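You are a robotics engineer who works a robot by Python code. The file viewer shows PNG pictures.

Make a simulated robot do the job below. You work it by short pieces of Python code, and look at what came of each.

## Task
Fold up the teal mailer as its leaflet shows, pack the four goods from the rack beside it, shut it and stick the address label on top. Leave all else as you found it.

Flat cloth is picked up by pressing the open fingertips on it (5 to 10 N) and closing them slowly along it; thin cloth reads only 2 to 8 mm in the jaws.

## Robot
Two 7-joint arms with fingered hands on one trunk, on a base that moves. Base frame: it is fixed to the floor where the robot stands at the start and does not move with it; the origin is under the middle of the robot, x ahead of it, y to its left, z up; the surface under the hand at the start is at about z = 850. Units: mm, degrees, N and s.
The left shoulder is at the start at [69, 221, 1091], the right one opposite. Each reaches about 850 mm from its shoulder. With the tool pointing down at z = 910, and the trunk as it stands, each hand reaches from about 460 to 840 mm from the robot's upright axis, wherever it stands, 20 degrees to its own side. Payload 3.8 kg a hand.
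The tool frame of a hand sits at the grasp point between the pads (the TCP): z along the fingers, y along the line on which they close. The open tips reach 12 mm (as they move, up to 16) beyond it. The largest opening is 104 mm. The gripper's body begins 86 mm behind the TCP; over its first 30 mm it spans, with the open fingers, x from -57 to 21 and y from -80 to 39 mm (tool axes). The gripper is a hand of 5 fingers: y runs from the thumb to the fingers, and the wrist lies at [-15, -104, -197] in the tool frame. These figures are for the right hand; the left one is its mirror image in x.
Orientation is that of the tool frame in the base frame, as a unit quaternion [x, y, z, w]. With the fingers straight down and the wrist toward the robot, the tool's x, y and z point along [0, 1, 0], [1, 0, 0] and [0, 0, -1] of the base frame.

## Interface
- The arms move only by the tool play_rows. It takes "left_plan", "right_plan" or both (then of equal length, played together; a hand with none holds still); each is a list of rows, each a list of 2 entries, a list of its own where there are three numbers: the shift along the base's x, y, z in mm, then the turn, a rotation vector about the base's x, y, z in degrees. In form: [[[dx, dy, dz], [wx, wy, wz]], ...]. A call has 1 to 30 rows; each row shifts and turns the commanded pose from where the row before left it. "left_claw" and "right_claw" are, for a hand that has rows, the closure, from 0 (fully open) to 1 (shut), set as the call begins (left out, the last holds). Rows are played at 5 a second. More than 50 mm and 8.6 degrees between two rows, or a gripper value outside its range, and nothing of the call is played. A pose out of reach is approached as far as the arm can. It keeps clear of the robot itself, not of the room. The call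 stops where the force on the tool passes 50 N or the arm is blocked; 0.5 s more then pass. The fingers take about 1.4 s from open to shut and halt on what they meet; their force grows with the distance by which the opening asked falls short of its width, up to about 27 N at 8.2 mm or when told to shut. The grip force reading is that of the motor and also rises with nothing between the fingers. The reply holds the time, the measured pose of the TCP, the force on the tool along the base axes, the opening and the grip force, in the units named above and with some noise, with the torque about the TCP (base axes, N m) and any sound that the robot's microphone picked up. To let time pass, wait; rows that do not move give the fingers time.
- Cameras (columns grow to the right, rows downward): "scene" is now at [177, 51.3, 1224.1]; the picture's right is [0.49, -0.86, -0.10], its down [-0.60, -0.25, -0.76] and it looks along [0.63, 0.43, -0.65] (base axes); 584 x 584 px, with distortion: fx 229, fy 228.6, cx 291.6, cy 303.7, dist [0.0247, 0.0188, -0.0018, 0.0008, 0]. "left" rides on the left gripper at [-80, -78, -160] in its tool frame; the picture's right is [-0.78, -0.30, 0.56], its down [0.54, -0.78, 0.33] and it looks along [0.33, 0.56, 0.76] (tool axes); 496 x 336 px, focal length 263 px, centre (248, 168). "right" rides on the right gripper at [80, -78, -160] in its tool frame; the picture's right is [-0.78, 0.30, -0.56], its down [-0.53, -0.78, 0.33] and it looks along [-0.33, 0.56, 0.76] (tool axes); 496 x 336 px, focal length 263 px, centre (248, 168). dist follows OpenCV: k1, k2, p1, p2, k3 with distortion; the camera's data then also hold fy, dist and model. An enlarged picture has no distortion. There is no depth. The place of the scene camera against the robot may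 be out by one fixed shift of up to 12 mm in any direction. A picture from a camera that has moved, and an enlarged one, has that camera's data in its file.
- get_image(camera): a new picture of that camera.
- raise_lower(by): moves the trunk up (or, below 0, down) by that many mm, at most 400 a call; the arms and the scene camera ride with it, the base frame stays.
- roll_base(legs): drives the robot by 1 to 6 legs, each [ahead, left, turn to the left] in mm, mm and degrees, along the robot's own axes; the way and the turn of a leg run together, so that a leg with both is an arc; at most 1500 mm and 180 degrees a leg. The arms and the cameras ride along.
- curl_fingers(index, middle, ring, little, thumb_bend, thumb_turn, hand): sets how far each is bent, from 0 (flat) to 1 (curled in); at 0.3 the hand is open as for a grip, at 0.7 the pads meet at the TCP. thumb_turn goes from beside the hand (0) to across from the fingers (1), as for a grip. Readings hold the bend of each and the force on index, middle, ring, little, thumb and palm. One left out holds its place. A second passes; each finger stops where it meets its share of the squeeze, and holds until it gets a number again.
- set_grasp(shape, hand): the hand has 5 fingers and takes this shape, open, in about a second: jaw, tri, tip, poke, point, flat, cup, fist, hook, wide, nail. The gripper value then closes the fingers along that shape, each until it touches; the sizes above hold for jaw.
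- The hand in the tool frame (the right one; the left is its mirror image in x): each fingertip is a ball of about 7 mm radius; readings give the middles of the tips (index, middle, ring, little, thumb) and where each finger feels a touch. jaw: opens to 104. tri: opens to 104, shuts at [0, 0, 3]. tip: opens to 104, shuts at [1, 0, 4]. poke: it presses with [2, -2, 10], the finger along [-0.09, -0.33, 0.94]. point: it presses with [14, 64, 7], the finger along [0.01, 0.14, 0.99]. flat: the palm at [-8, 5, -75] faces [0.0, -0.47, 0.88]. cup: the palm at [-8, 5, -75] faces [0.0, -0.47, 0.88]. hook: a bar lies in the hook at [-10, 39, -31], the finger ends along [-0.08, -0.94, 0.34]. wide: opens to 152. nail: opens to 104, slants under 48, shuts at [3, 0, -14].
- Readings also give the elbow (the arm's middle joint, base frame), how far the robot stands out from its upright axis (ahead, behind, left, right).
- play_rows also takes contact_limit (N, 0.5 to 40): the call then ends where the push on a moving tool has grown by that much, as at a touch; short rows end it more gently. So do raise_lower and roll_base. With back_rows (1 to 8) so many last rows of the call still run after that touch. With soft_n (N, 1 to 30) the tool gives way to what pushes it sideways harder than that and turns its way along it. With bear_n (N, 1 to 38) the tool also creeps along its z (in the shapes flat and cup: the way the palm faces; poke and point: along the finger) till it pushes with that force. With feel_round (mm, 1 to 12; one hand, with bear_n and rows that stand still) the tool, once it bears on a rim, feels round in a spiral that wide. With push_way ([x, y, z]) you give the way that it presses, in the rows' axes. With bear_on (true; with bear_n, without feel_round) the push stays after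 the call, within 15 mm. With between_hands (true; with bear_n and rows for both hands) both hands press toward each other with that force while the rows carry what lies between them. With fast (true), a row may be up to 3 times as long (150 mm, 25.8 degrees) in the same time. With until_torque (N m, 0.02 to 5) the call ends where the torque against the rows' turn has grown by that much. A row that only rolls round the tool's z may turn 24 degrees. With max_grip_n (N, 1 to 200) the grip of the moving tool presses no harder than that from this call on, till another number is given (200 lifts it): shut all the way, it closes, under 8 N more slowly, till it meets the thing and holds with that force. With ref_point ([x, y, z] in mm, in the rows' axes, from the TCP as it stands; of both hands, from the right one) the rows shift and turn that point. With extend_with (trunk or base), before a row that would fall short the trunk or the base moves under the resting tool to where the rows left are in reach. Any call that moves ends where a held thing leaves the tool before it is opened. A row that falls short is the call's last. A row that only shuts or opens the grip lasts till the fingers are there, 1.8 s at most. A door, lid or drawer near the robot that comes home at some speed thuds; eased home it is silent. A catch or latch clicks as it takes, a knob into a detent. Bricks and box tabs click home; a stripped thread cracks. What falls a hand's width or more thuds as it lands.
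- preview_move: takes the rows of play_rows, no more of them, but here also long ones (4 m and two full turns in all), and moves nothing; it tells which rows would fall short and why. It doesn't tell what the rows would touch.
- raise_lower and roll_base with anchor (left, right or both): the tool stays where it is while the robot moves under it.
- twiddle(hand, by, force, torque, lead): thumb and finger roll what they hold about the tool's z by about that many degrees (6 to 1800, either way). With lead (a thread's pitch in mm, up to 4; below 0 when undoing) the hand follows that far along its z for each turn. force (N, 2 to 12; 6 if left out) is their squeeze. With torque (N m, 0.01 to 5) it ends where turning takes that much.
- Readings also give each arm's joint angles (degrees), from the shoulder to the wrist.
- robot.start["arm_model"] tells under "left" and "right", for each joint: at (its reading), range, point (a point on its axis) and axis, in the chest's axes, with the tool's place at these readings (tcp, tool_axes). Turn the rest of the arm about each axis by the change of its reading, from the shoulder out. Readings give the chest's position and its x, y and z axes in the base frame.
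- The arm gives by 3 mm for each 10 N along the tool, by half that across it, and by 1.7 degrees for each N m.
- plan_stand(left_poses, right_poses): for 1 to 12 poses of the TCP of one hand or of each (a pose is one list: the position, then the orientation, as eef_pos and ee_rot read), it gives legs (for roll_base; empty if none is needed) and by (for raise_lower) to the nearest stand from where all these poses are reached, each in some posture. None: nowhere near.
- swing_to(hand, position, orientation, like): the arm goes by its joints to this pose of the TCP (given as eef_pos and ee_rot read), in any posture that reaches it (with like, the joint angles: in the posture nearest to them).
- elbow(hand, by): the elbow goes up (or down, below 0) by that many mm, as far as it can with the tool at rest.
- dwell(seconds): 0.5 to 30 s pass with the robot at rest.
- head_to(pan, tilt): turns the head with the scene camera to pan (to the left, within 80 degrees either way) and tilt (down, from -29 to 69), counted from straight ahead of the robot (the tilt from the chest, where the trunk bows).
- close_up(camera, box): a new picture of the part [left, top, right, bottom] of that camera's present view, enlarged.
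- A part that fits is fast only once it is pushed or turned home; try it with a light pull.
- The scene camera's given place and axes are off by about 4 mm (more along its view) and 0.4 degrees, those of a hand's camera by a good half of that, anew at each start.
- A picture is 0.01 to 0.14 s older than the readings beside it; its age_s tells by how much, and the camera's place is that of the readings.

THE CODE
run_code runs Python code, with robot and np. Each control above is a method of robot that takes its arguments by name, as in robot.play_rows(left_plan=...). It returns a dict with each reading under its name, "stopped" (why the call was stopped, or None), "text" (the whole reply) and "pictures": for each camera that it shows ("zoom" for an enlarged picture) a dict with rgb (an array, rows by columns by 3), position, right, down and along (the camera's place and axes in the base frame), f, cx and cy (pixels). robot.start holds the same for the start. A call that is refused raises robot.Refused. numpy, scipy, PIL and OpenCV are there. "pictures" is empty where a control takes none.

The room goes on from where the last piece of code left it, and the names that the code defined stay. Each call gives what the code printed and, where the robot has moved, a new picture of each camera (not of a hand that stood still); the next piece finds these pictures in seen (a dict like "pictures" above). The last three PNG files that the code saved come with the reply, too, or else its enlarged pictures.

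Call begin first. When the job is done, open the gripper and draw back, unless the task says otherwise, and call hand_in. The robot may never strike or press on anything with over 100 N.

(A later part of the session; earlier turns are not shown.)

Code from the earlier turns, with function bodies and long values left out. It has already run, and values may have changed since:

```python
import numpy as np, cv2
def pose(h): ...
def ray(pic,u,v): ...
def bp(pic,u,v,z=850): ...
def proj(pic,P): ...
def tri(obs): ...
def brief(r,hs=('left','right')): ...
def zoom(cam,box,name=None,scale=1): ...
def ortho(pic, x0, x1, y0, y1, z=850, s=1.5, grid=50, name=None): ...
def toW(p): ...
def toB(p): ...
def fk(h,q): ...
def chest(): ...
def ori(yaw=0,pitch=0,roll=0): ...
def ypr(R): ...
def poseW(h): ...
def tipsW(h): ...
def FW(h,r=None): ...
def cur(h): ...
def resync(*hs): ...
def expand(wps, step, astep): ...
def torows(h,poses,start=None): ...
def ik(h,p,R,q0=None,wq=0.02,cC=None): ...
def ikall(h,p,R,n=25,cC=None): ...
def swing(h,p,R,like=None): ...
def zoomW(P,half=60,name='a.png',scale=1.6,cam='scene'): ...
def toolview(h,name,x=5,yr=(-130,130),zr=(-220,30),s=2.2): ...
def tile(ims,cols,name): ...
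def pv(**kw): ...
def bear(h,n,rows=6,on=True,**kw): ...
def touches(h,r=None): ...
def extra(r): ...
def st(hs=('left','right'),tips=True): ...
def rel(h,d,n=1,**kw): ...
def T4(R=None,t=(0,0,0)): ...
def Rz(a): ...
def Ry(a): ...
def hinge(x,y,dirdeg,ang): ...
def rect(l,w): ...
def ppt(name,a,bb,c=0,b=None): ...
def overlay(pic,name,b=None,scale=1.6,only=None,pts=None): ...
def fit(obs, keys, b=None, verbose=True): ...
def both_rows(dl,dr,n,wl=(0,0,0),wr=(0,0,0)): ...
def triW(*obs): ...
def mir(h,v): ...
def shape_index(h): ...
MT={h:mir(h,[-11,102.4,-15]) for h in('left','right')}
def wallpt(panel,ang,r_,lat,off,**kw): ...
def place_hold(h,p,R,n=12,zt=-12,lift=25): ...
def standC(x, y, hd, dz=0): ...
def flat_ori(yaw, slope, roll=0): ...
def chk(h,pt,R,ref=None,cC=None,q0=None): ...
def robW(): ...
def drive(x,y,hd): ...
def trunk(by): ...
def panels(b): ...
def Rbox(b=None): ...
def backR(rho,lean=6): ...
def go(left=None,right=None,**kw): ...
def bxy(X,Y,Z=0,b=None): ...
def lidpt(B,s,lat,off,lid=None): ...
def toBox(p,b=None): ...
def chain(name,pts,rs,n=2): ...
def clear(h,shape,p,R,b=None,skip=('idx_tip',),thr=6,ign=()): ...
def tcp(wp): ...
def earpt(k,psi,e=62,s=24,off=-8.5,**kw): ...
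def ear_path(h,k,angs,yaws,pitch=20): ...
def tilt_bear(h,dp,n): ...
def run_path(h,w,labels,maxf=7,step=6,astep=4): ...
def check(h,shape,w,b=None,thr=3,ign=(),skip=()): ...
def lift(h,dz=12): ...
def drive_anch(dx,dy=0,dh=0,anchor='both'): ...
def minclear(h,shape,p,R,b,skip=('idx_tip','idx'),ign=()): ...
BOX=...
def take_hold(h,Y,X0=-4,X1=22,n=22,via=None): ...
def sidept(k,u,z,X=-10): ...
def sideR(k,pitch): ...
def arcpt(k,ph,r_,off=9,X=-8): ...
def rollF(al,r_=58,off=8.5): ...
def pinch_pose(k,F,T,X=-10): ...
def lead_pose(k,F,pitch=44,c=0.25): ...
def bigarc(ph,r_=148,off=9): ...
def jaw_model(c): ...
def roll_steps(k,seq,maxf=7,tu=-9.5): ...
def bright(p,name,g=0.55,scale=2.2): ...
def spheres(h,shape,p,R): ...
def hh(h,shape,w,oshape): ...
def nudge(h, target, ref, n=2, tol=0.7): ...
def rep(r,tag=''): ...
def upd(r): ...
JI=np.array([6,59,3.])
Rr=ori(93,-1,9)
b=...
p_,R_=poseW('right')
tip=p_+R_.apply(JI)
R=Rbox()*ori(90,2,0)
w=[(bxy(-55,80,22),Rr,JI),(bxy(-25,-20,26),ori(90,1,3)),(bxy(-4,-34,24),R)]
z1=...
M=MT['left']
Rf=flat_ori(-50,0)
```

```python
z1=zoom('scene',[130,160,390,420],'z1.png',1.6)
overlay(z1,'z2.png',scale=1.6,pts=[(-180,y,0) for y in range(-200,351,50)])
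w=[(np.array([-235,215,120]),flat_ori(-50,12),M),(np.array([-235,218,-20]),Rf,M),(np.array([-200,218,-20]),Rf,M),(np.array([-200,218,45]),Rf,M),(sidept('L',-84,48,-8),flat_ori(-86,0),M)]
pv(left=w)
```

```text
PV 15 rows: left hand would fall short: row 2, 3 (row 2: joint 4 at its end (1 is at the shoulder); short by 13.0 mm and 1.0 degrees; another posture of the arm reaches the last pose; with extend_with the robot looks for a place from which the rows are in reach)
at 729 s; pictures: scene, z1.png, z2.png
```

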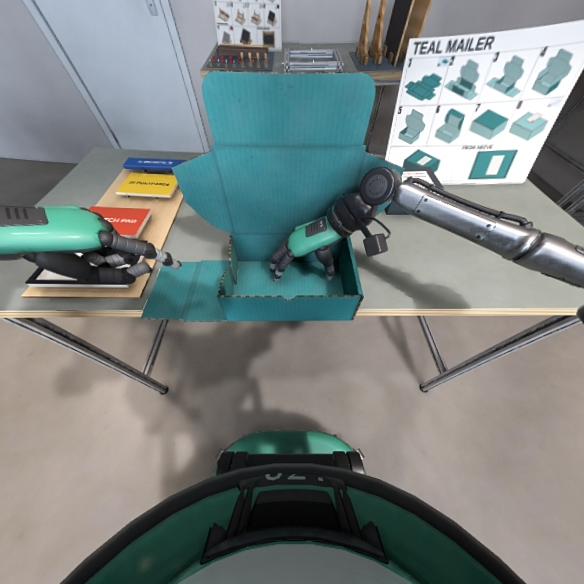

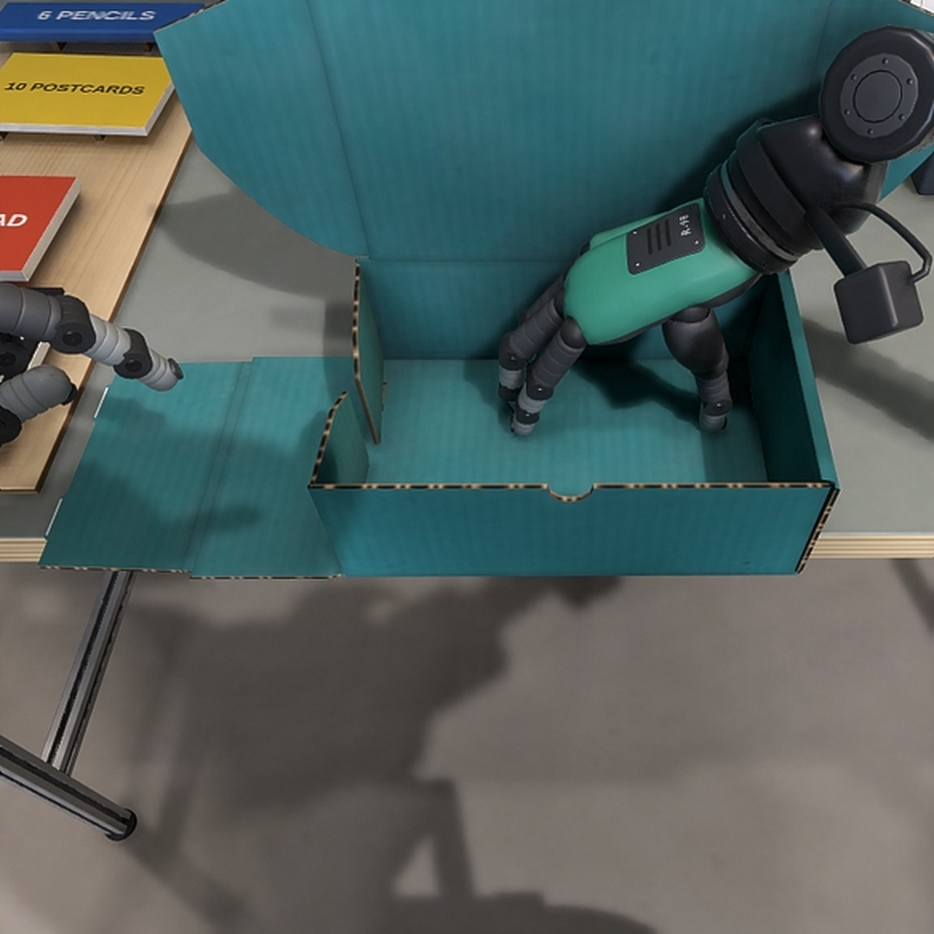

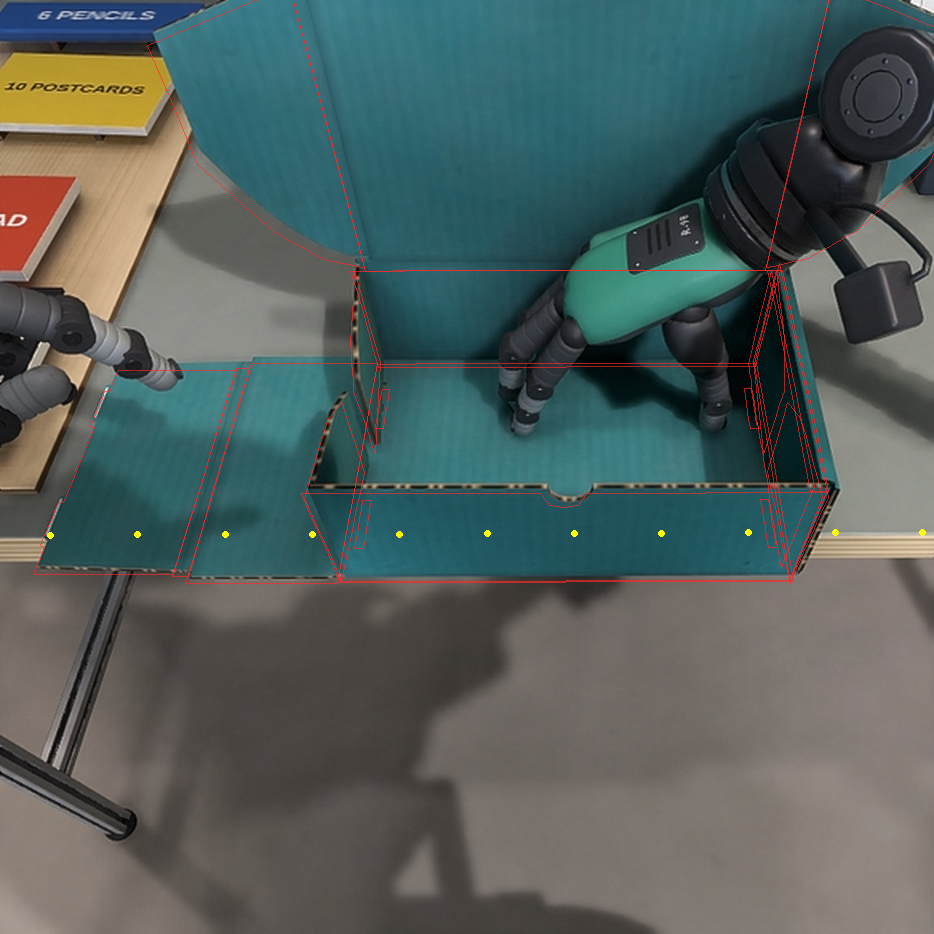

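```python
b=fit([(z1,1.6,[('L2',77,76.5,1.5,39,567),('F',80.5,124,0,830,485),('F',80.5,-124,0,310,486),('F',0,124,-1.5,798,573),('L',83,82.5,1.5,191,577),('L',83,-82.5,1.5,253,357),('DL',71,-127,1.5,155,32)])],['x','y','th','F','B'])
BOX.update(x=b['x'],y=b['y']+3,th=b['th'],B=b['B'])
drive_anch(-90,anchor='both'); st()
Rf=flat_ori(-35,0)
w=[(np.array([-235,215,120]),flat_ori(-45,12),M),(np.array([-235,220,-18]),Rf,M),(np.array([-197,220,-18]),Rf,M),(np.array([-197,220,18]),Rf,M),(np.array([-185,218,45]),Rf,M),(sidept('L',-84,48,-8),flat_ori(-86,0),M)]
pv(left=w); check('left','flat',w[:4],ign=('L','L1','L2'))
```

```text
{'x': -125.1, 'y': 2.7, 'th': 0.4, 'F': 91.5, 'B': 89.3} res px [ 2.  1. -1. -2. -2.  2. -4.  0.  2. -1.  1.  2.  2.  1.]
robot [-672.6   -2.9    0.1]
t 733.7 
  left p [-222.1  230.3  130.4] ypr [-55.1  12.1   0. ] F [0.2 0.6 0.9] w 0.0 ff [0.0, 0.1, 0.1, 0.1, 0.0, 0.1] q [21, 48, 8, 122, 84, -84, -24]
     idx [-197.7  171.2  143.2] mid [-225.3  250.5  185.2] ring [-214.5  262.2  190.4] lit [-205.3  270.9  193.6] thumb [-222.3  200.1  162.6] touch {}
  right p [-105.   -27.7   11. ] ypr [89.5  1.7 -0.7] F [-0.8  0.3 20.3] w 91.2 ff [0.0, 6.4, 0.1, 0.1, 13.8, 0.6] q [75, 26, -67, 70, 97, -69, -55]
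     idx [-110.5   30.3   10.7] mid [-93.4  30.9   9.6] ring [-77.4  32.3  13. ] lit [-61.5  28.6  32.2] thumb [-105.8  -86.2    7.9] touch {'mid': [-96.2, 34.2, 2.0], 'thumb': [-110.0, -92.4, 2.1]}
PV 17 rows: every row is in reach
CHK 28 {'ring_tip-table': (3.0, 24)}
at 734 s; pictures: scene
```

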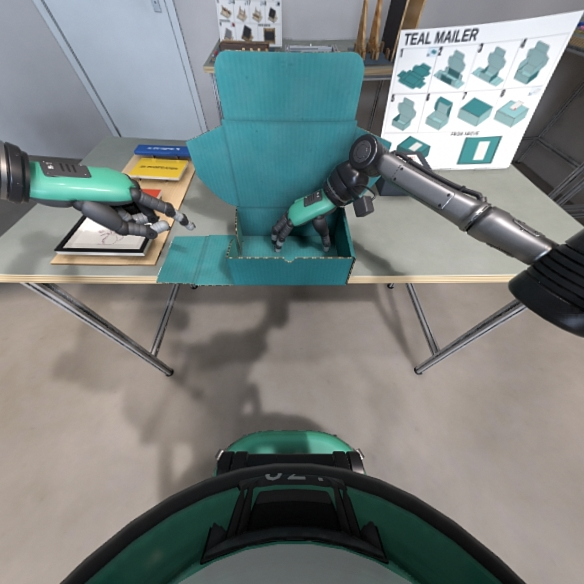

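```python
bear('right',22,rows=3)
upd(robot.set_grasp(shape='flat',hand='left')); resync('left')
w=[(np.array([-240,215,110]),flat_ori(-42,8),M),(np.array([-240,214,-18]),Rf,M),(np.array([-199,214,-18]),Rf,M)]
print(check('left','flat',w))
if pv(left=w):
    go(left=w[:2],step=20); go(left=w[2],step=6,contact_limit=4); st(('left',))
    ok=run_path('left',[(np.array([-199,214,z]),Rf,M) for z in (-5,8,20)],[-5,8,20],maxf=8,step=5)
    zoomW([-150,200,20],60,'z1.png',1.4)
```

```text
CHK 25 {'ring-L2': (-1.0, 24), 'ring_tip-table': (5.0, 24)}
{'ring-L2': (-1.0, 24), 'ring_tip-table': (5.0, 24)}
PV 8 rows: every row is in reach
t 743.5 
  left p [-274.4  253.2  -78.5] ypr [-34.9  28.2  -0.1] F [-2.7  1.2 -0.2] w 0.0 ff [0.0, 0.2, 2.6, 0.0, 0.1, 0.0] q [-23, 15, 22, 122, 76, -53, -60]
     idx [-221.   201.9  -11.1] mid [-199.1  213.8  -11.9] ring [-194.7  237.   -12.6] lit [-201.4  269.5  -11. ] thumb [-276.1  204.   -10.6] touch {'ring': [-187.0, 237.8, -9.8]}
-5 [-5.1  0.6 -0.9] [0.0, 1.3, 3.7, 0.0, 0.0, 0.1] {'mid': [-83.0, 216.0, 11.0], 'ring': [-61.0, 230.0, -1.0]} | [-0.9  0.  21.2]
8 [ 0.3  0.1 -1.4] [0.0, 1.3, 0.0, 0.1, 0.1, 0.0] {'mid': [-83.0, 217.0, 26.0]} | [-0.8  0.3 22.7]
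20 [-0.1  0.4 -1.9] [0.0, 1.6, 0.0, 0.0, 0.1, 0.0] {'mid': [-84.0, 214.0, 37.0]} | [-1.  -0.4 22.3]
at 747 s; pictures: scene, left, z1.png
```

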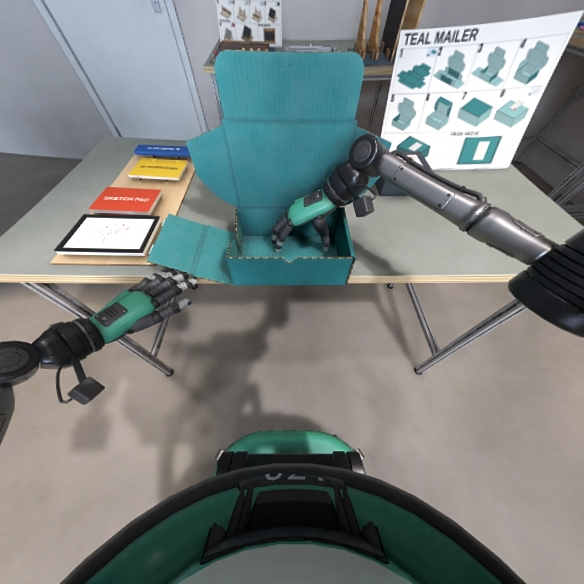

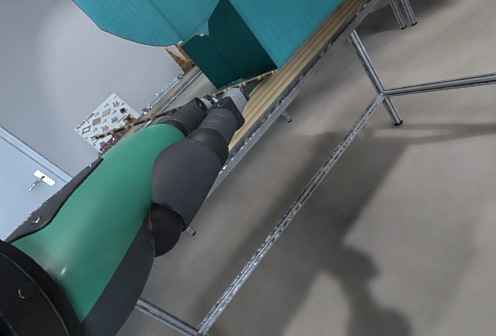

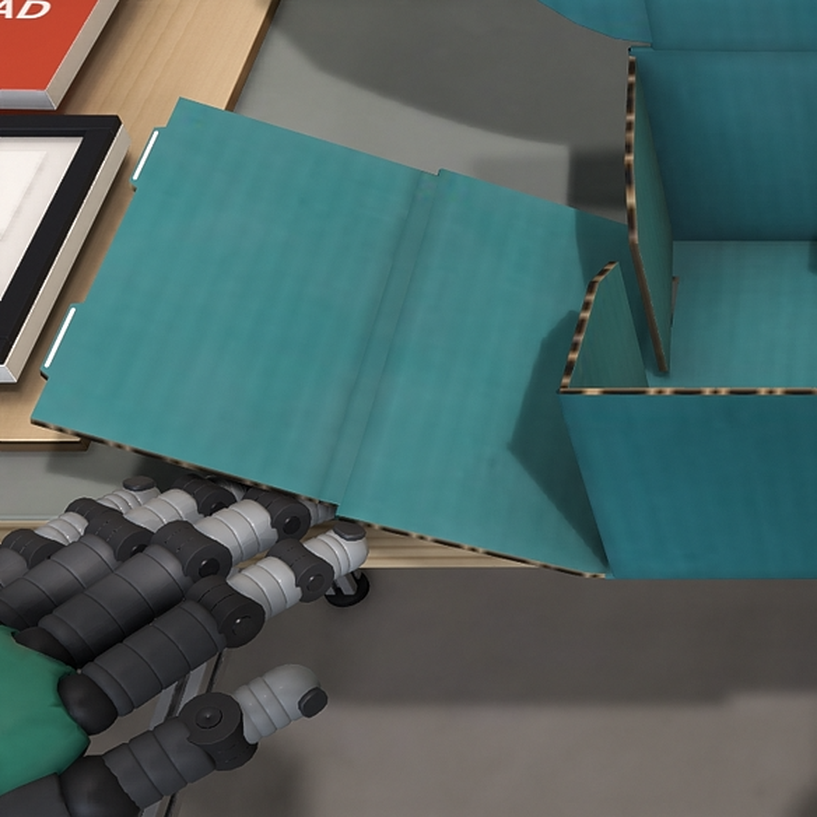

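```python
w=[(np.array([-188,216,26]),flat_ori(-40,0),M),(np.array([-172,217,42]),flat_ori(-55,0),M),(np.array([-150,216,48]),flat_ori(-72,0),M),(sidept('L',-84,48,-8),flat_ori(-86,0),M)]
c=check('left','flat',w,ign=('L','L1','L2')); 
if not c and pv(left=w):
    ok=run_path('left',w,[1,2,3,4],maxf=7,step=7)
    w2=[(arcpt('L',ph,62),flat_ori(-86,0),M) for ph in (38,48,58,68,76,82,88)]
    print(check('left','flat',w2,ign=('L','L1','L2'))); hh('left','flat',w2,'jaw'); pv(left=w2)
    zoomW([-150,160,60],65,'z1.png',1.4)
```

```text
CHK 12 {}
PV 8 rows: every row is in reach
1 [-1.3 -0.3 -1.9] [2.2, 0.1, 0.0, 0.0, 0.1, 0.0] {'idx': [-87.0, 195.0, 36.0]} | [-0.1 -0.1 22.2]
2 [-0.9  0.4 -2.3] [1.7, 0.1, 0.1, 0.1, 0.1, 0.0] {'idx': [-69.0, 198.0, 50.0]} | [ 0.7  0.9 21.2]
3 [-1.1 -0.4 -0.7] [0.4, 0.7, 0.0, 0.1, 0.0, 0.1] {'idx': [-49.0, 204.0, 58.0], 'mid': [-25.0, 203.0, 58.0]} | [ 0.5  1.2 22.2]
4 [ 0.1  0.3 -1.4] [0.0, 1.0, 0.1, 0.0, 0.1, 0.0] {'mid': [-11.0, 203.0, 60.0]} | [-0.5  0.1 22.3]
CHK 9 {'flange-frame': (-2.0, 2)}
{'flange-frame': (-2.0, 2)}
HH (np.float64(102.1), 'mid_tip', 'idx', 8)
PV 7 rows: every row is in reach
at 755 s; pictures: scene, left, z1.png
```

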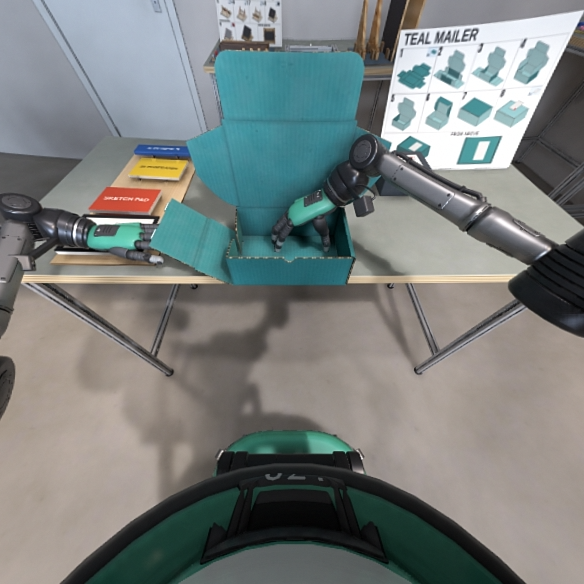

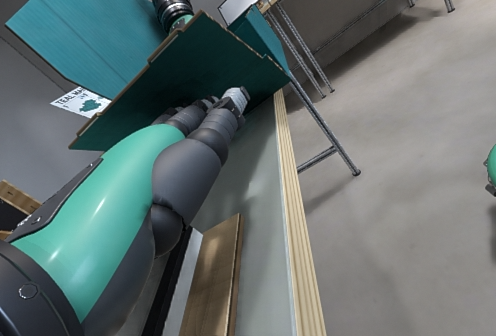

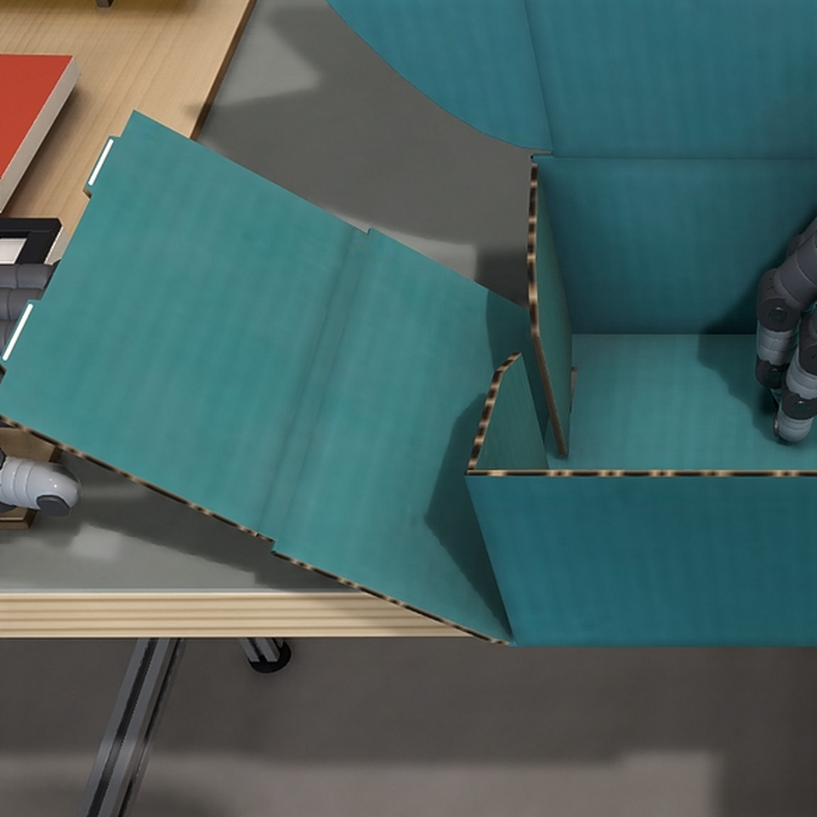

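```python
Rs=flat_ori(-86,6)
w2=[(sidept('L',-72,47,-8),flat_ori(-86,3),M),(sidept('L',-58,47,-8),Rs,M)]+[(arcpt('L',ph,62),Rs,M) for ph in (56,66,74)]
c=check('left','flat',w2,ign=('L','L1','L2'),thr=6)
if not c and pv(left=w2):
    ok=run_path('left',w2,[-72,-58,56,66,74],maxf=7,step=5)
    zoomW([-120,140,90],65,'z1.png',1.4)
```

```text
CHK 8 {}
PV 5 rows: every row is in reach
-72 [ 0.   1.6 -0.4] [0.1, 2.7, 0.1, 0.0, 0.0, 0.0] {'mid': [-11.0, 191.0, 56.0]} | [-0.1 -0.7 22.2]
-58 [-0.3  4.4  3.2] [0.0, 5.7, 0.1, 0.0, 0.0, 0.0] {'mid': [-12.0, 175.0, 72.0]} | [-0.4 -1.2 21.9]
56 [ 0.5  0.6 -1.6] [0.1, 1.8, 0.0, 0.0, 0.0, 0.0] {'mid': [-11.0, 161.0, 48.0]} | [-0. -1. 22.]
66 [ 0.   0.8 -1.9] [0.0, 2.0, 0.0, 0.0, 0.1, 0.0] {'mid': [-12.0, 152.0, 59.0]} | [-0.2 -0.3 22.2]
74 [-0.3  1.8 -0.3] [0.0, 1.5, 0.0, 0.1, 0.0, 0.0] {'mid': [-11.0, 142.0, 74.0]} | [ 0.1 -0.2 22. ]
at 764 s; pictures: scene, left, z1.png
```

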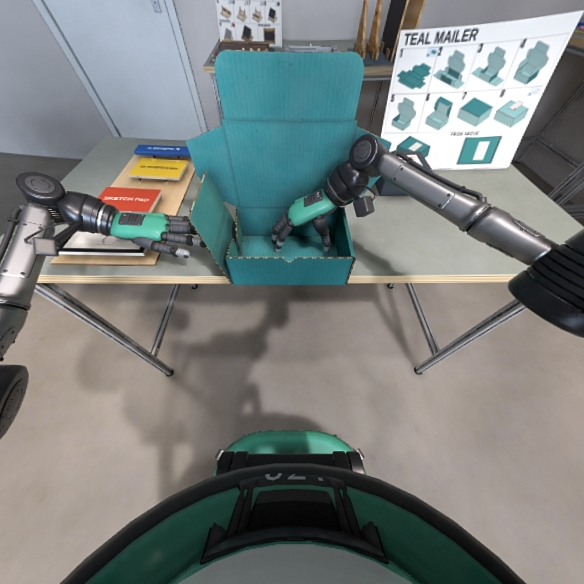

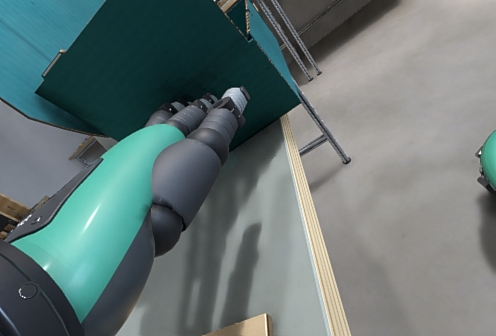

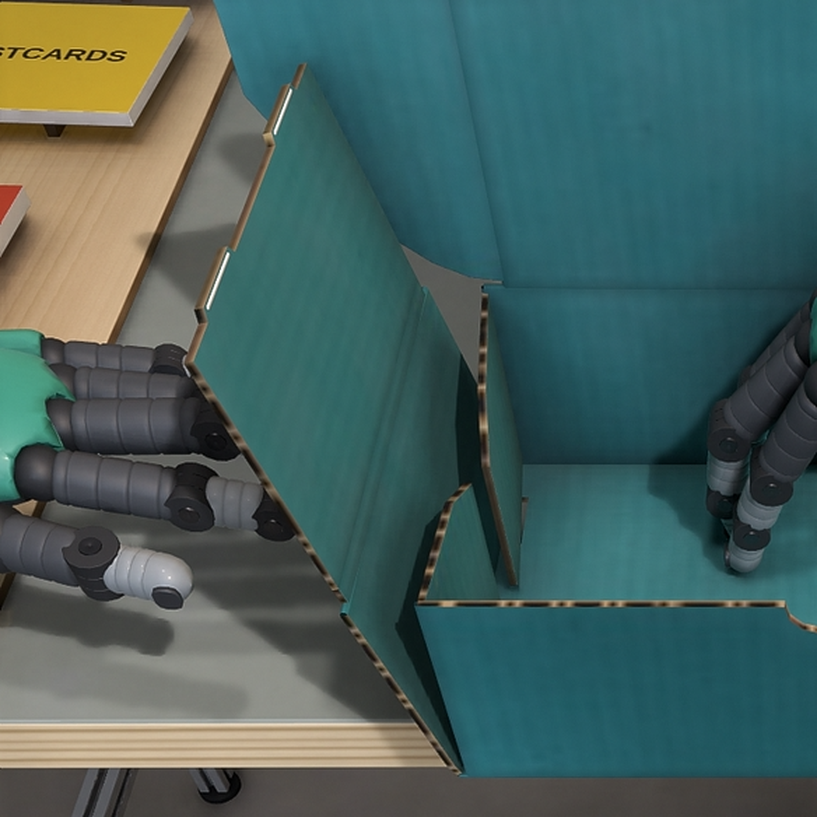

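```python
w2=[(arcpt('L',ph,62),Rs,M) for ph in (82,86,89)]
ok=run_path('left',w2,[82,86,89],maxf=7,step=3)
za=zoomW([-120,140,90],65,None)
w3=[(arcpt('L',ph,62),Rs,M) for ph in (75,60)]+[(sidept('L',-85,55,-8),Rs,M)]
print(check('left','flat',w3,ign=('L','L1','L2'),thr=6))
run_path('left',w3,[75,60,'out'],step=8)
zb=zoomW([-120,140,90],65,None)
tile([bright(za,None,0.8,1.2),bright(zb,None,0.8,1.2)],2,'z1.png')
```

```text
82 [-0.6  2.2 -0.1] [0.0, 1.4, 0.0, 0.0, 0.0, 0.0] {'mid': [-11.0, 135.0, 70.0]} | [ 0.8 -0.1 21.2]
86 [-0.1  0.6  0.1] [0.1, 1.4, 0.1, 0.1, 0.0, 0.0] {'mid': [-11.0, 128.0, 70.0]} | [ 0.   0.3 21.5]
89 [0.2 1.  0.1] [0.1, 0.9, 0.1, 0.0, 0.0, 0.0] {'mid': [-9.0, 127.0, 77.0]} | [ 0.9 -0.2 21.8]
CHK 8 {}
{}
75 [ 0.2  0.4 -0.4] [0.1, 0.5, 0.0, 0.0, 0.0, 0.0] {'mid': [-10.0, 142.0, 65.0]} | [ 0.9 -0.3 22. ]
60 [ 0.3 -0.2 -0.7] [0.0, 0.1, 0.0, 0.1, 0.0, 0.0] {} | [ 0.1  0.8 22.6]
out [-0.  -0.1 -1.3] [0.0, 0.0, 0.1, 0.0, 0.0, 0.1] {} | [ 0.6  1.4 21.7]
at 774 s; pictures: scene, left, z1.png
```

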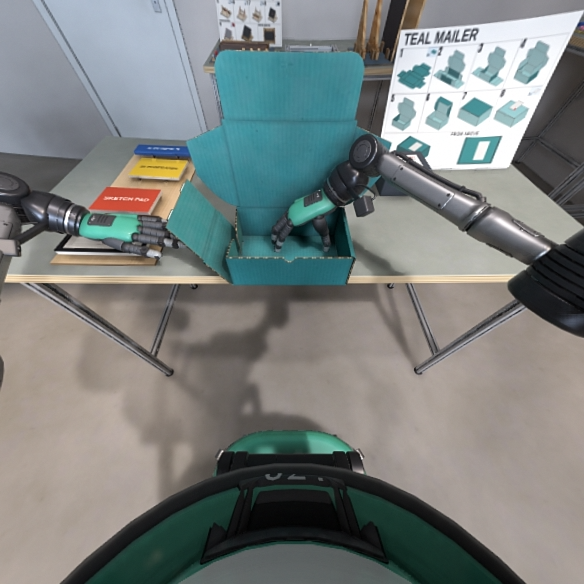

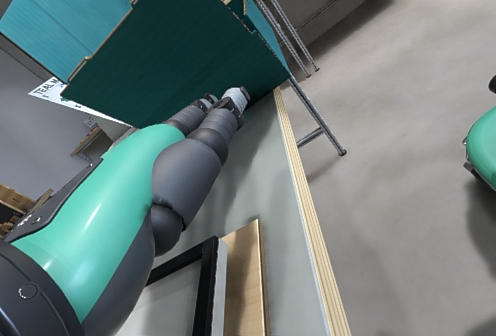

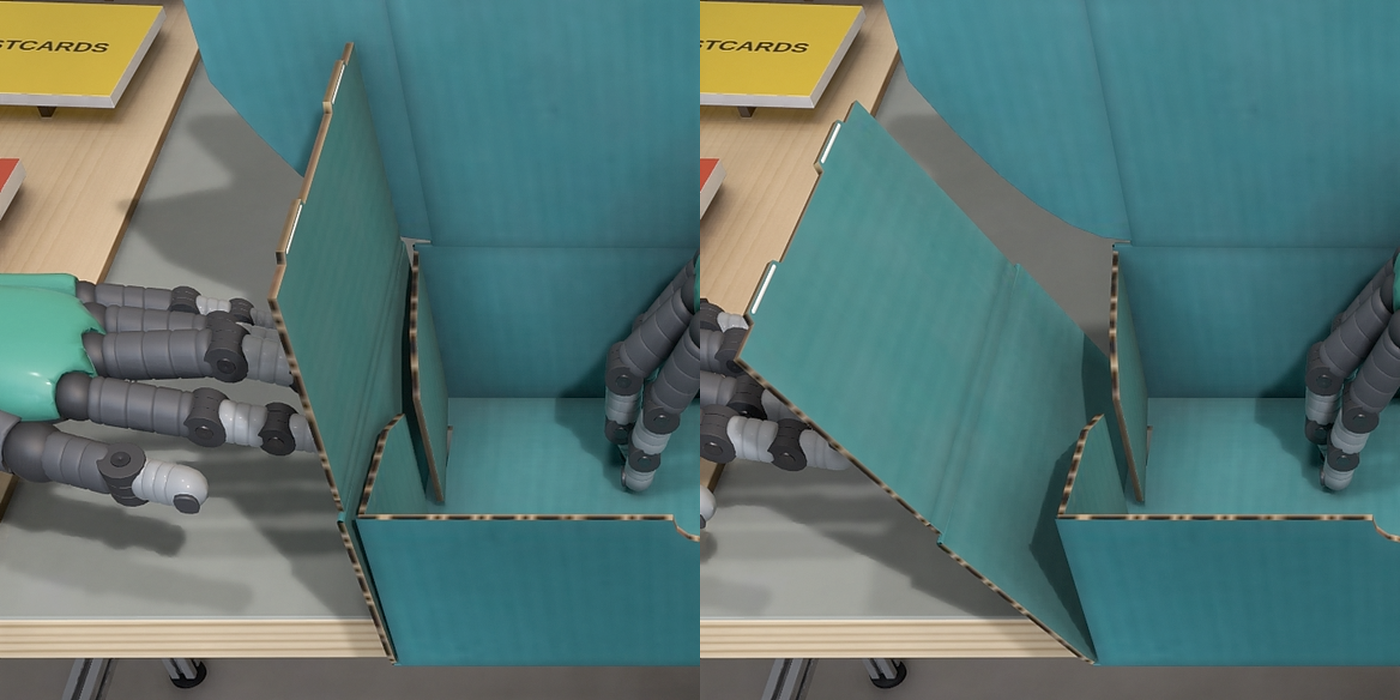

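```python
b=fit([(zb,1.2,[('L2',77,76.5,0,737-700,357),('L2',77,-76.5,0,855-700,101),('F',80.5,-124,0,1058-700,517),('L',83,82.5,0,939-700,541),('L',0,82.5,0,1097-700,662)])],['x','y','L','L1'])
BOX['L']=b['L']
JMod=jaw_model(0.25)
for ph in (40,44,48,52,60):
    p,R=tcp(lead_pose('L',bigarc(ph)))
    print(ph,p.round(),clear('left',JMod,p,R,skip=(),thr=8), chk('left',p,R))
for al in (15,70):
    p,R=tcp(lead_pose('L',rollF(al))); print(al,chk('left',p,R))
for al,ht in [(80,52),(120,48),(180,32)]:
    wp,c,pt=pinch_pose('L',rollF(al,r_=58-max(0,al-130)*0.1),(-9,ht)); p,R=tcp(wp); print(al,round(pt),chk('left',p,R)); print('    -600:',chk('left',p,R,cC=standC(-600,0,0,45)))
st(('left',))
```

```text
{'x': -122.5, 'y': 2.8, 'L': 58.8, 'L1': 2.9} res px [ 1.  2. -1. -1. -2. -2.  0. -0.  2.  0.]
40 [-137.  287.   60.] ['th_tip-rack:11', 'th-frame:-3'] [52, 35, -7, 47, 111, -108, -90] e=0 elbow [-432.  383.  137.] wrist [-123.  499.  129.]
44 [-137.  281.   68.] ['th-frame:7'] [51, 34, -7, 50, 112, -107, -87] e=0 elbow [-434.  383.  134.] wrist [-123.  493.  138.]
48 [-137.  274.   76.] [] [50, 34, -6, 53, 112, -106, -85] e=0 elbow [-436.  383.  131.] wrist [-123.  486.  145.]
52 [-137.  266.   83.] [] [50, 34, -6, 55, 112, -105, -83] e=0 elbow [-437.  382.  129.] wrist [-123.  478.  152.]
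60 [-137.  250.   96.] ['mid-L2:-2'] [48, 34, -6, 60, 113, -103, -80] e=0 elbow [-439.  380.  124.] wrist [-123.  462.  165.]
15 [46, 29, -9, 74, 111, -92, -71] e=0 elbow [-441.  358.  105.] wrist [-123.  372.  189.]
70 [43, 25, -13, 76, 109, -87, -73] e=0 elbow [-444.  340.   90.] wrist [-122.  324.  157.]
80 39 [45, 27, -17, 77, 107, -85, -71] e=0 elbow [-441.  348.   98.] wrist [-122.  314.  171.]
    -600: [30, 33, -10, 99, 108, -82, -64] e=0 elbow [-428.  374.   67.] wrist [-122.  313.  171.]
120 14 [56, 34, -35, 83, 96, -83, -60] e=0 elbow [-419.  371.  141.] wrist [-122.  256.  226.]
    -600: [46, 45, -32, 104, 99, -78, -52] e=0 elbow [-393.  416.  130.] wrist [-122.  256.  226.]
180 -3 [63, 36, -46, 84, 86, -86, -54] e=0 elbow [-404.  373.  165.] wrist [-122.  221.  238.]
    -600: [56, 47, -45, 105, 89, -82, -45] e=0 elbow [-372.  419.  158.] wrist [-121.  221.  238.]
t 774.1 
  left p [-149.6  304.8    2. ] ypr [-85.9  22.3  -0.1] F [-0.  -0.1 -1.3] w 0.1 ff [0.0, 0.0, 0.1, 0.0, 0.0, 0.1] q [43, 37, -6, 63, 94, -101, -86]
     idx [-155.1  223.3   62.9] mid [-131.7  215.8   56.5] ring [-111.1  225.9   61.4] lit [-90.7 251.6  63.9] thumb [-188.5  268.4   66.7] touch {}
at 774 s; pictures: none, as the robot has not moved
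```

```python
BOX.update(L=58,L1=2)
w=[(np.array([-135,272,72]),flat_ori(-86,6),M),(np.array([-150,325,125]),sideR('L',38))]
c=check('left','flat',w,thr=6)
if not c and pv(left=w):
    go(left=w,step=15)
    drive_anch(60,anchor='both'); bear('right',22,rows=3)
    upd(robot.set_grasp(shape='jaw',hand='left')); resync('left')
    go(left=poseW('left'),left_claw=0.25,hold=3)
    w=[lead_pose('L',bigarc(48))]
    print(check('left',JMod,w,thr=6))
    wall=[lead_pose('L',bigarc(ph)) for ph in (48,60,70,80,90)]+[lead_pose('L',rollF(al)) for al in (15,30,45,58,70)]
    pv(left=wall); hh('left',JMod,wall,'jaw'); st()
```

```text
CHK 15 {}
PV 5 rows: every row is in reach
robot [-612.7   -4.8   -0. ]
CHK 6 {}
{}
PV 11 rows: every row is in reach
HH (np.float64(57.8), 'ring_tip', 'mid', 27)
t 785.4 
  left p [-148.3  325.4  123.7] ypr [-89.5  38.2  -0.1] F [ 0.5 -0.4 -0.4] w 78.2 ff [0.0, 0.0, 0.0, 0.0, 0.1, 0.0] q [37, 48, 1, 74, 122, -106, -75]
     idx [-154.2  287.3  148.8] mid [-136.9  287.7  149.1] ring [-120.4  289.   152.8] lit [-106.   299.1  162.8] thumb [-150.4  360.5   91.9] touch {}
  right p [-105.8  -26.9   12.2] ypr [89.8  1.8 -0.7] F [ 2.1 -0.4 22.9] w 91.6 ff [0.1, 7.5, 0.0, 0.0, 15.0, 0.2] q [71, 35, -67, 89, 94, -66, -46]
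     idx [-111.7   31.1   12. ] mid [-94.6  31.8  10.4] ring [-78.6  33.3  14.3] lit [-62.7  29.6  33.5] thumb [-107.   -85.4    9.6] touch {'mid': [-97.3, 35.3, 2.4], 'thumb': [-109.4, -91.9, 3.6]}
at 786 s; pictures: scene, left
```

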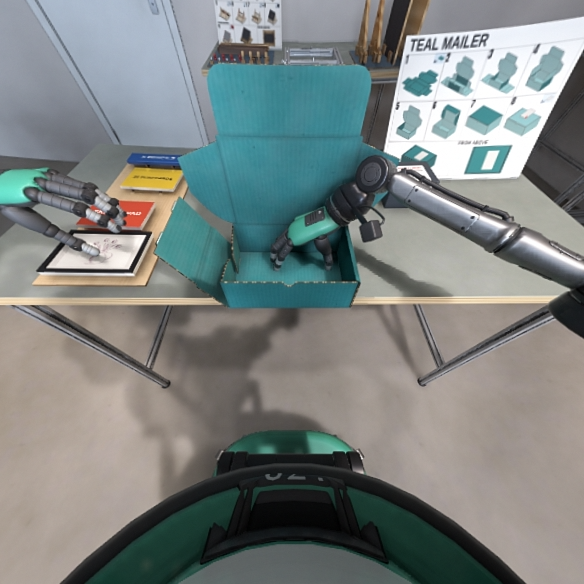

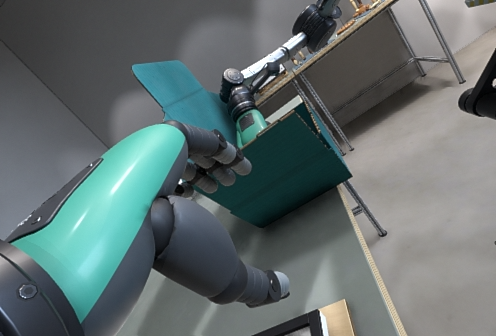

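```python
z1=zoomW([-120,60,60],100,None)
overlay(z1,'z0.png',b={**BOX,'y':BOX['y']-3},scale=1.5)
go(left=lead_pose('L',bigarc(48)),step=12)
ok=run_path('left',[lead_pose('L',bigarc(ph)) for ph in (60,70,80,86,90)],[60,70,80,86,90],maxf=6,step=7)
if ok: ok=run_path('left',[lead_pose('L',rollF(al)) for al in (15,30,45,58,70)],[15,30,45,58,70],maxf=7,step=5)
zoomW([-120,110,70],65,'z1.png',1.4)
```

```text
60 [ 0.2 -0.6 -1. ] [0.0, 0.2, 0.1, 0.0, 0.0, 0.0] {} | [ 0.8  0.2 23.4]
70 [ 0.9  0.3 -0.2] [0.1, 0.2, 0.1, 0.0, 0.0, 0.0] {} | [ 1.6  0.4 22.3]
80 [0.5 0.8 1.2] [0.0, 0.3, 0.0, 0.0, 0.0, 0.1] {'mid': [1.0, 153.0, 163.0]} | [ 1.6  0.4 22.4]
86 [0.5 0.1 0.8] [0.5, 0.1, 0.0, 0.0, 0.1, 0.1] {'idx': [-19.0, 138.0, 145.0]} | [ 0.5  0.4 22.2]
90 [0.  0.  0.1] [0.6, 0.0, 0.1, 0.0, 0.0, 0.0] {'idx': [-20.0, 127.0, 145.0]} | [ 1.6  0.2 21.7]
15 [-0.3  0.3  0.2] [0.7, 0.0, 0.0, 0.1, 0.1, 0.0] {'idx': [-20.0, 113.0, 146.0]} | [ 1.3 -1.3 22.8]
30 [-0.7  2.2 -0.3] [1.5, 0.4, 0.0, 0.0, 0.1, 0.0] {'idx': [-19.0, 95.0, 141.0], 'mid': [-2.0, 96.0, 138.0]} | [ 0.9  0.3 21.9]
45 [0.1 2.6 1. ] [0.2, 2.0, 0.0, 0.0, 0.0, 0.0] {'mid': [-1.0, 84.0, 132.0]} | [ 1.2 -0.6 21.8]
58 [0.1 1.6 1.8] [0.0, 2.3, 0.0, 0.0, 0.1, 0.0] {'mid': [-1.0, 72.0, 123.0]} | [ 0.6  0.2 22.6]
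70 [0.5 2.1 1.3] [0.0, 2.0, 0.0, 0.0, 0.1, 0.1] {'mid': [1.0, 64.0, 113.0]} | [ 1.  -1.3 23. ]
at 803 s; pictures: scene, left, z0.png, z1.png
```

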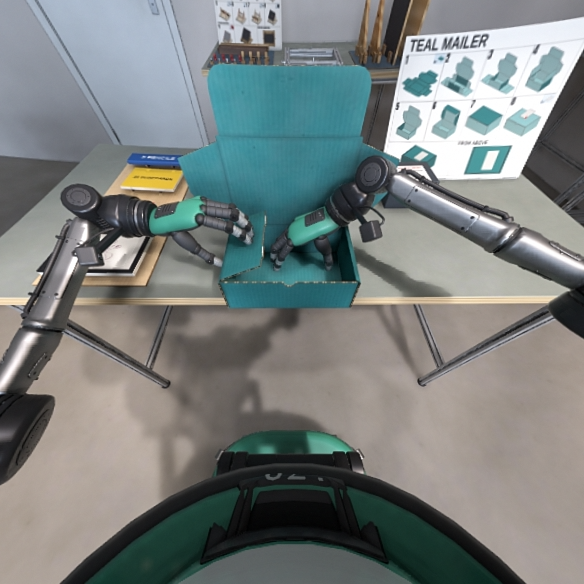

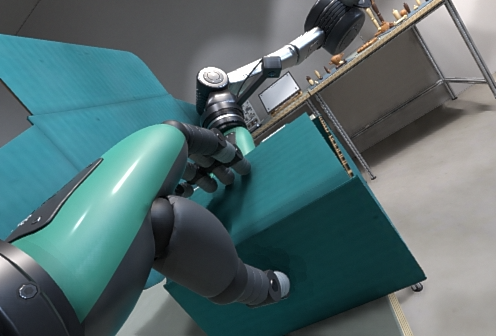

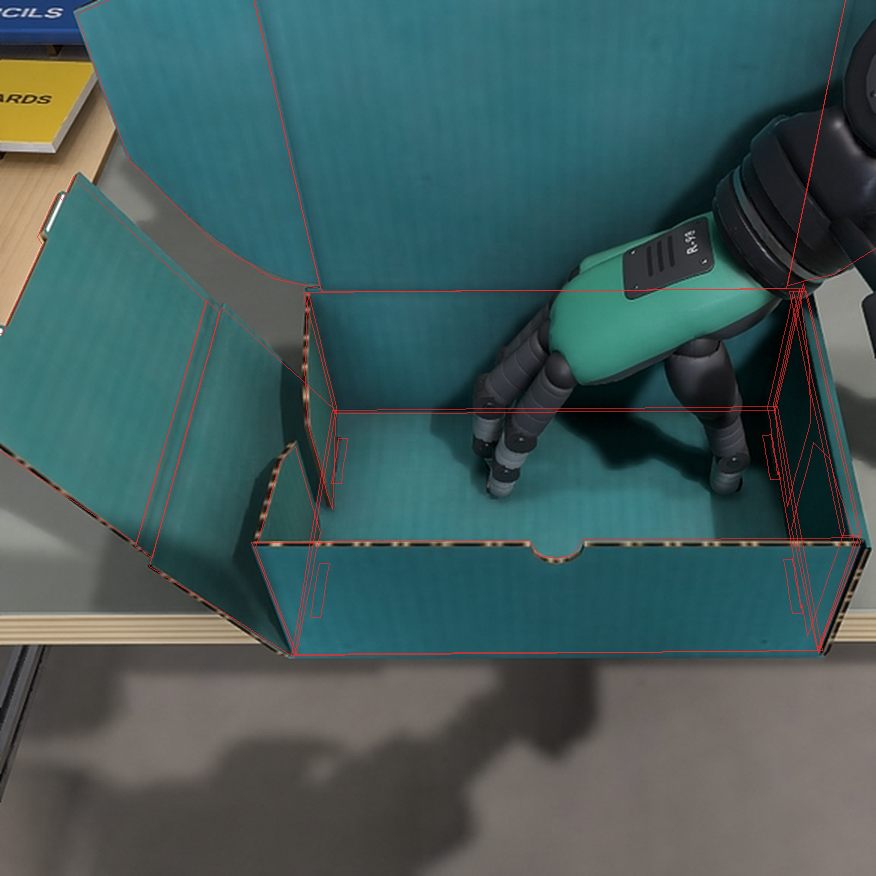

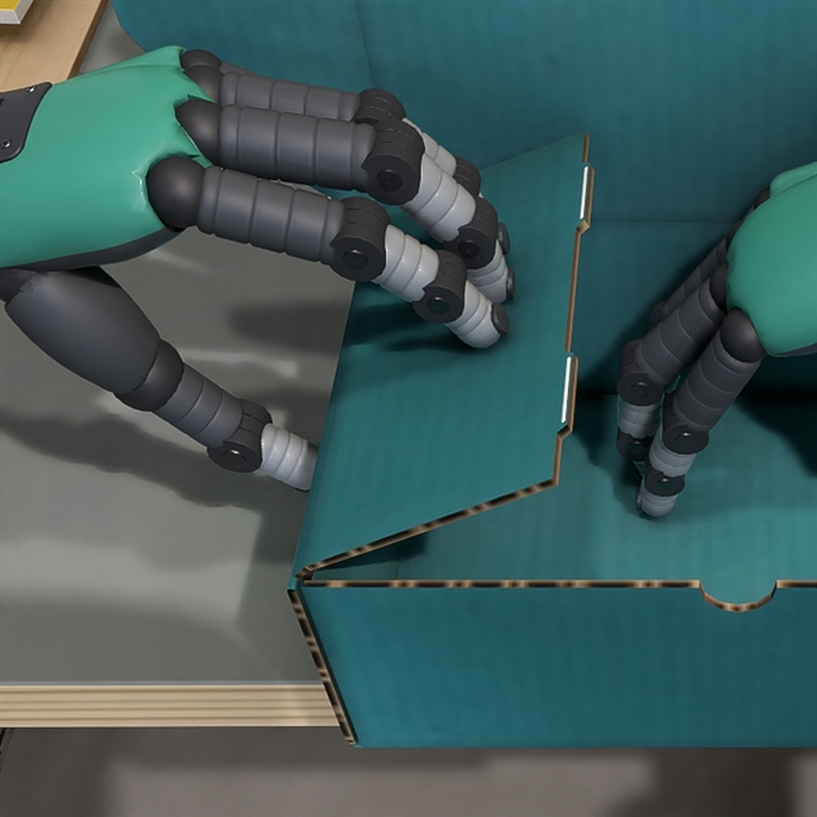

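```python
ok=roll_steps('L',[(80,52),(88,51),(95,50),(102,50),(110,49),(120,48)])
zoomW([-120,110,70],65,'z1.png',1.4)
```

```text
80 0.28 [-0.9  0.3  1.7] [0.0, 1.4, 0.1, 0.1, 0.0, 0.0] {'mid': [0.0, 61.0, 101.0]} | [ 1.7  0.1 21.8]
88 0.3 [0.7 1.2 1.2] [0.0, 1.3, 0.1, 0.1, 0.0, 0.0] {'mid': [1.0, 59.0, 94.0]} | [ 1.1  1.7 22.4]
95 0.33 [ 0.5 -0.3  2.4] [0.5, 1.4, 0.1, 0.0, 0.0, 0.0] {'idx': [-18.0, 61.0, 85.0], 'mid': [-1.0, 57.0, 86.0]} | [ 2.  -0.6 22.1]
102 0.36 [ 0.5 -1.3  1.8] [0.5, 1.4, 0.0, 0.0, 0.0, 0.1] {'idx': [-16.0, 64.0, 79.0], 'mid': [3.0, 59.0, 78.0]} | [ 1.   0.8 22. ]
110 0.39 [-1.1 -1.9  1.2] [0.6, 1.2, 0.1, 0.1, 0.0, 0.0] {'idx': [-16.0, 64.0, 70.0], 'mid': [2.0, 60.0, 70.0]} | [ 1.9  0.3 22.9]
120 0.44 [-0.5 -1.1  1.9] [0.4, 1.2, 0.1, 0.1, 0.0, 0.0] {'idx': [-15.0, 69.0, 59.0], 'mid': [3.0, 66.0, 58.0]} | [ 1.4  0.4 21.8]
at 812 s; pictures: scene, left, z1.png
```

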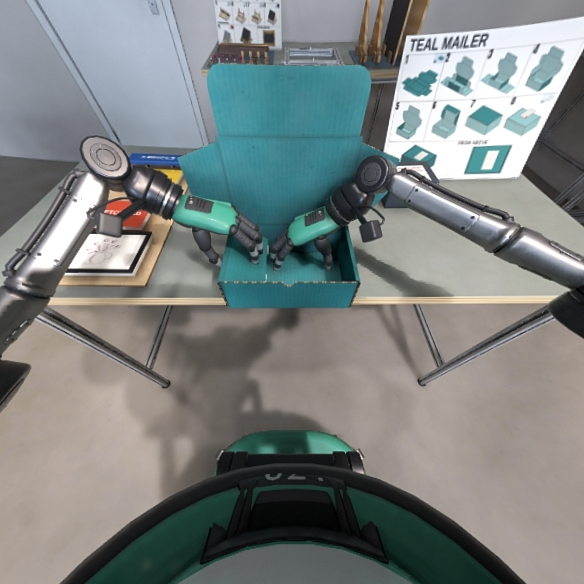

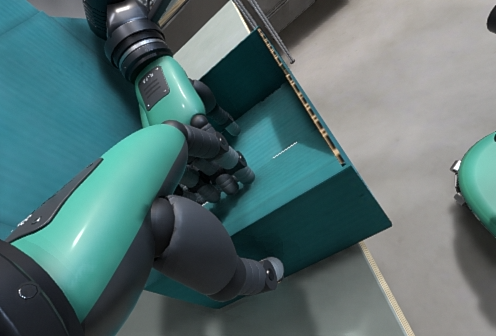

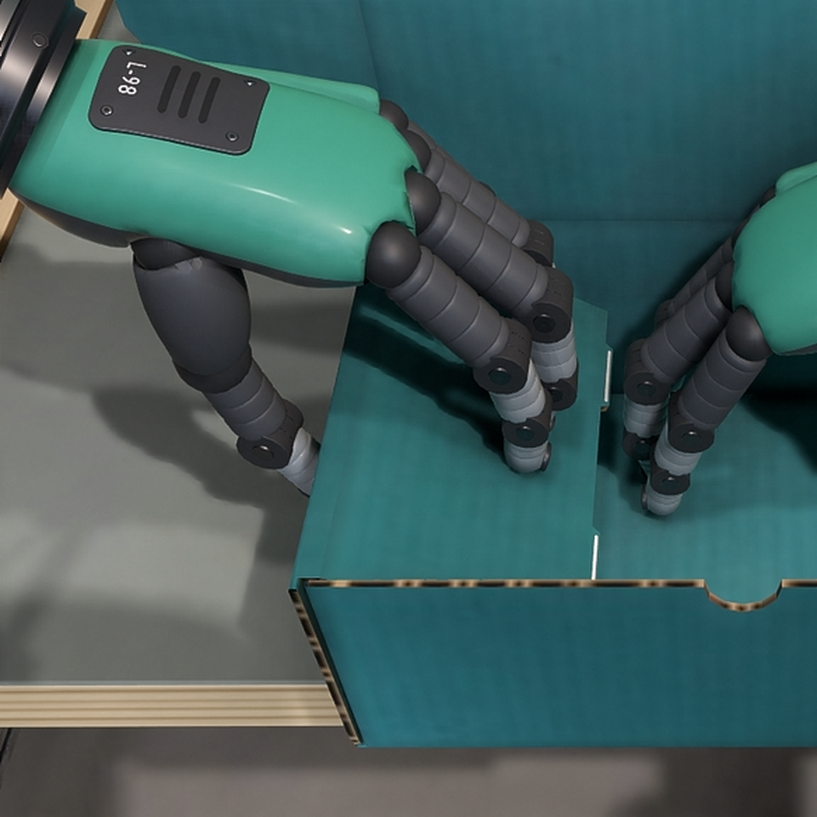

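```python
ok=roll_steps('L',[(130,47),(140,44),(149,42),(157,39),(164,37),(170,35),(175,33),(180,32)],tu=-8.5,maxf=12)
za=zoomW([-120,110,50],55,None); zr=robot.get_image(camera='right')['pictures']['right']
zb=zoomW(bxy(0,118,20),110,None,cam='right')
tile([bright(za,None,0.7,1.2),bright(zb,None,0.6,1.6)],2,'z1.png'); st(('left',))
```

```text
130 0.51 [0.6 0.5 2. ] [0.6, 1.3, 0.0, 0.0, 0.1, 0.0] {'idx': [-16.0, 74.0, 52.0], 'mid': [3.0, 70.0, 49.0]} | [ 1.4 -0.1 22.7]
140 0.58 [-0.3 -1.6  1.8] [1.2, 1.3, 0.0, 0.0, 0.1, 0.0] {'idx': [-16.0, 80.0, 43.0], 'mid': [3.0, 78.0, 41.0]} | [ 0.9  1.1 22.5]
149 0.64 [-0.  -1.5  0.8] [1.6, 0.6, 0.4, 0.1, 2.4, 0.0] {'idx': [-16.0, 90.0, 39.0], 'mid': [1.0, 89.0, 39.0], 'ring': [19.0, 92.0, 42.0], 'thumb': [-10.0, 126.0, 44.0]} | [ 2.6  1.  21.8]
157 0.71 [ 0.3 -0.7  1. ] [1.4, 0.5, 0.0, 0.1, 0.6, 0.0] {'idx': [-17.0, 96.0, 36.0], 'mid': [-1.0, 96.0, 34.0], 'thumb': [-11.0, 125.0, 40.0]} | [ 1.8  1.3 22.5]
164 0.77 [-0.4 -1.4  2.9] [5.2, 3.3, 0.1, 0.0, 7.0, 0.1] {'idx': [-15.0, 101.0, 33.0], 'mid': [1.0, 100.0, 33.0], 'thumb': [-9.0, 124.0, 39.0]} | [ 1.6  2.  21.3]
170 0.82 [-0.4 -5.4  6.2] [10.2, 7.0, 1.2, 0.0, 12.0, 0.0] {'idx': [-17.0, 100.0, 33.0], 'mid': [3.0, 100.0, 31.0], 'ring': [18.0, 101.0, 36.0], 'thumb': [-10.0, 125.0, 39.0]} | [ 2.5  2.8 23.4]
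  halted
t 820.6 
  left p [-135.9  119.9   39.1] ypr [-90.   -4.   -0.1] F [-0.4 -5.4  6.2] w 22.8 ff [10.2, 7.0, 1.2, 0.0, 12.0, 0.0] q [50, 36, -35, 100, 80, -92, -46]
     idx [-141.6  101.4   34.6] mid [-124.6  101.2   34.9] ring [-107.4  100.7   37.8] lit [-92.8 103.7  49.6] thumb [-135.4  134.7   38.8] touch {'idx': [-142.3, 105.7, 33.0], 'mid': [-122.6, 105.9, 31.2], 'ring': [-107.4, 107.2, 35.9], 'thumb': [-136.0, 130.5, 39.1]}
at 821 s; pictures: scene, left, z1.png
```

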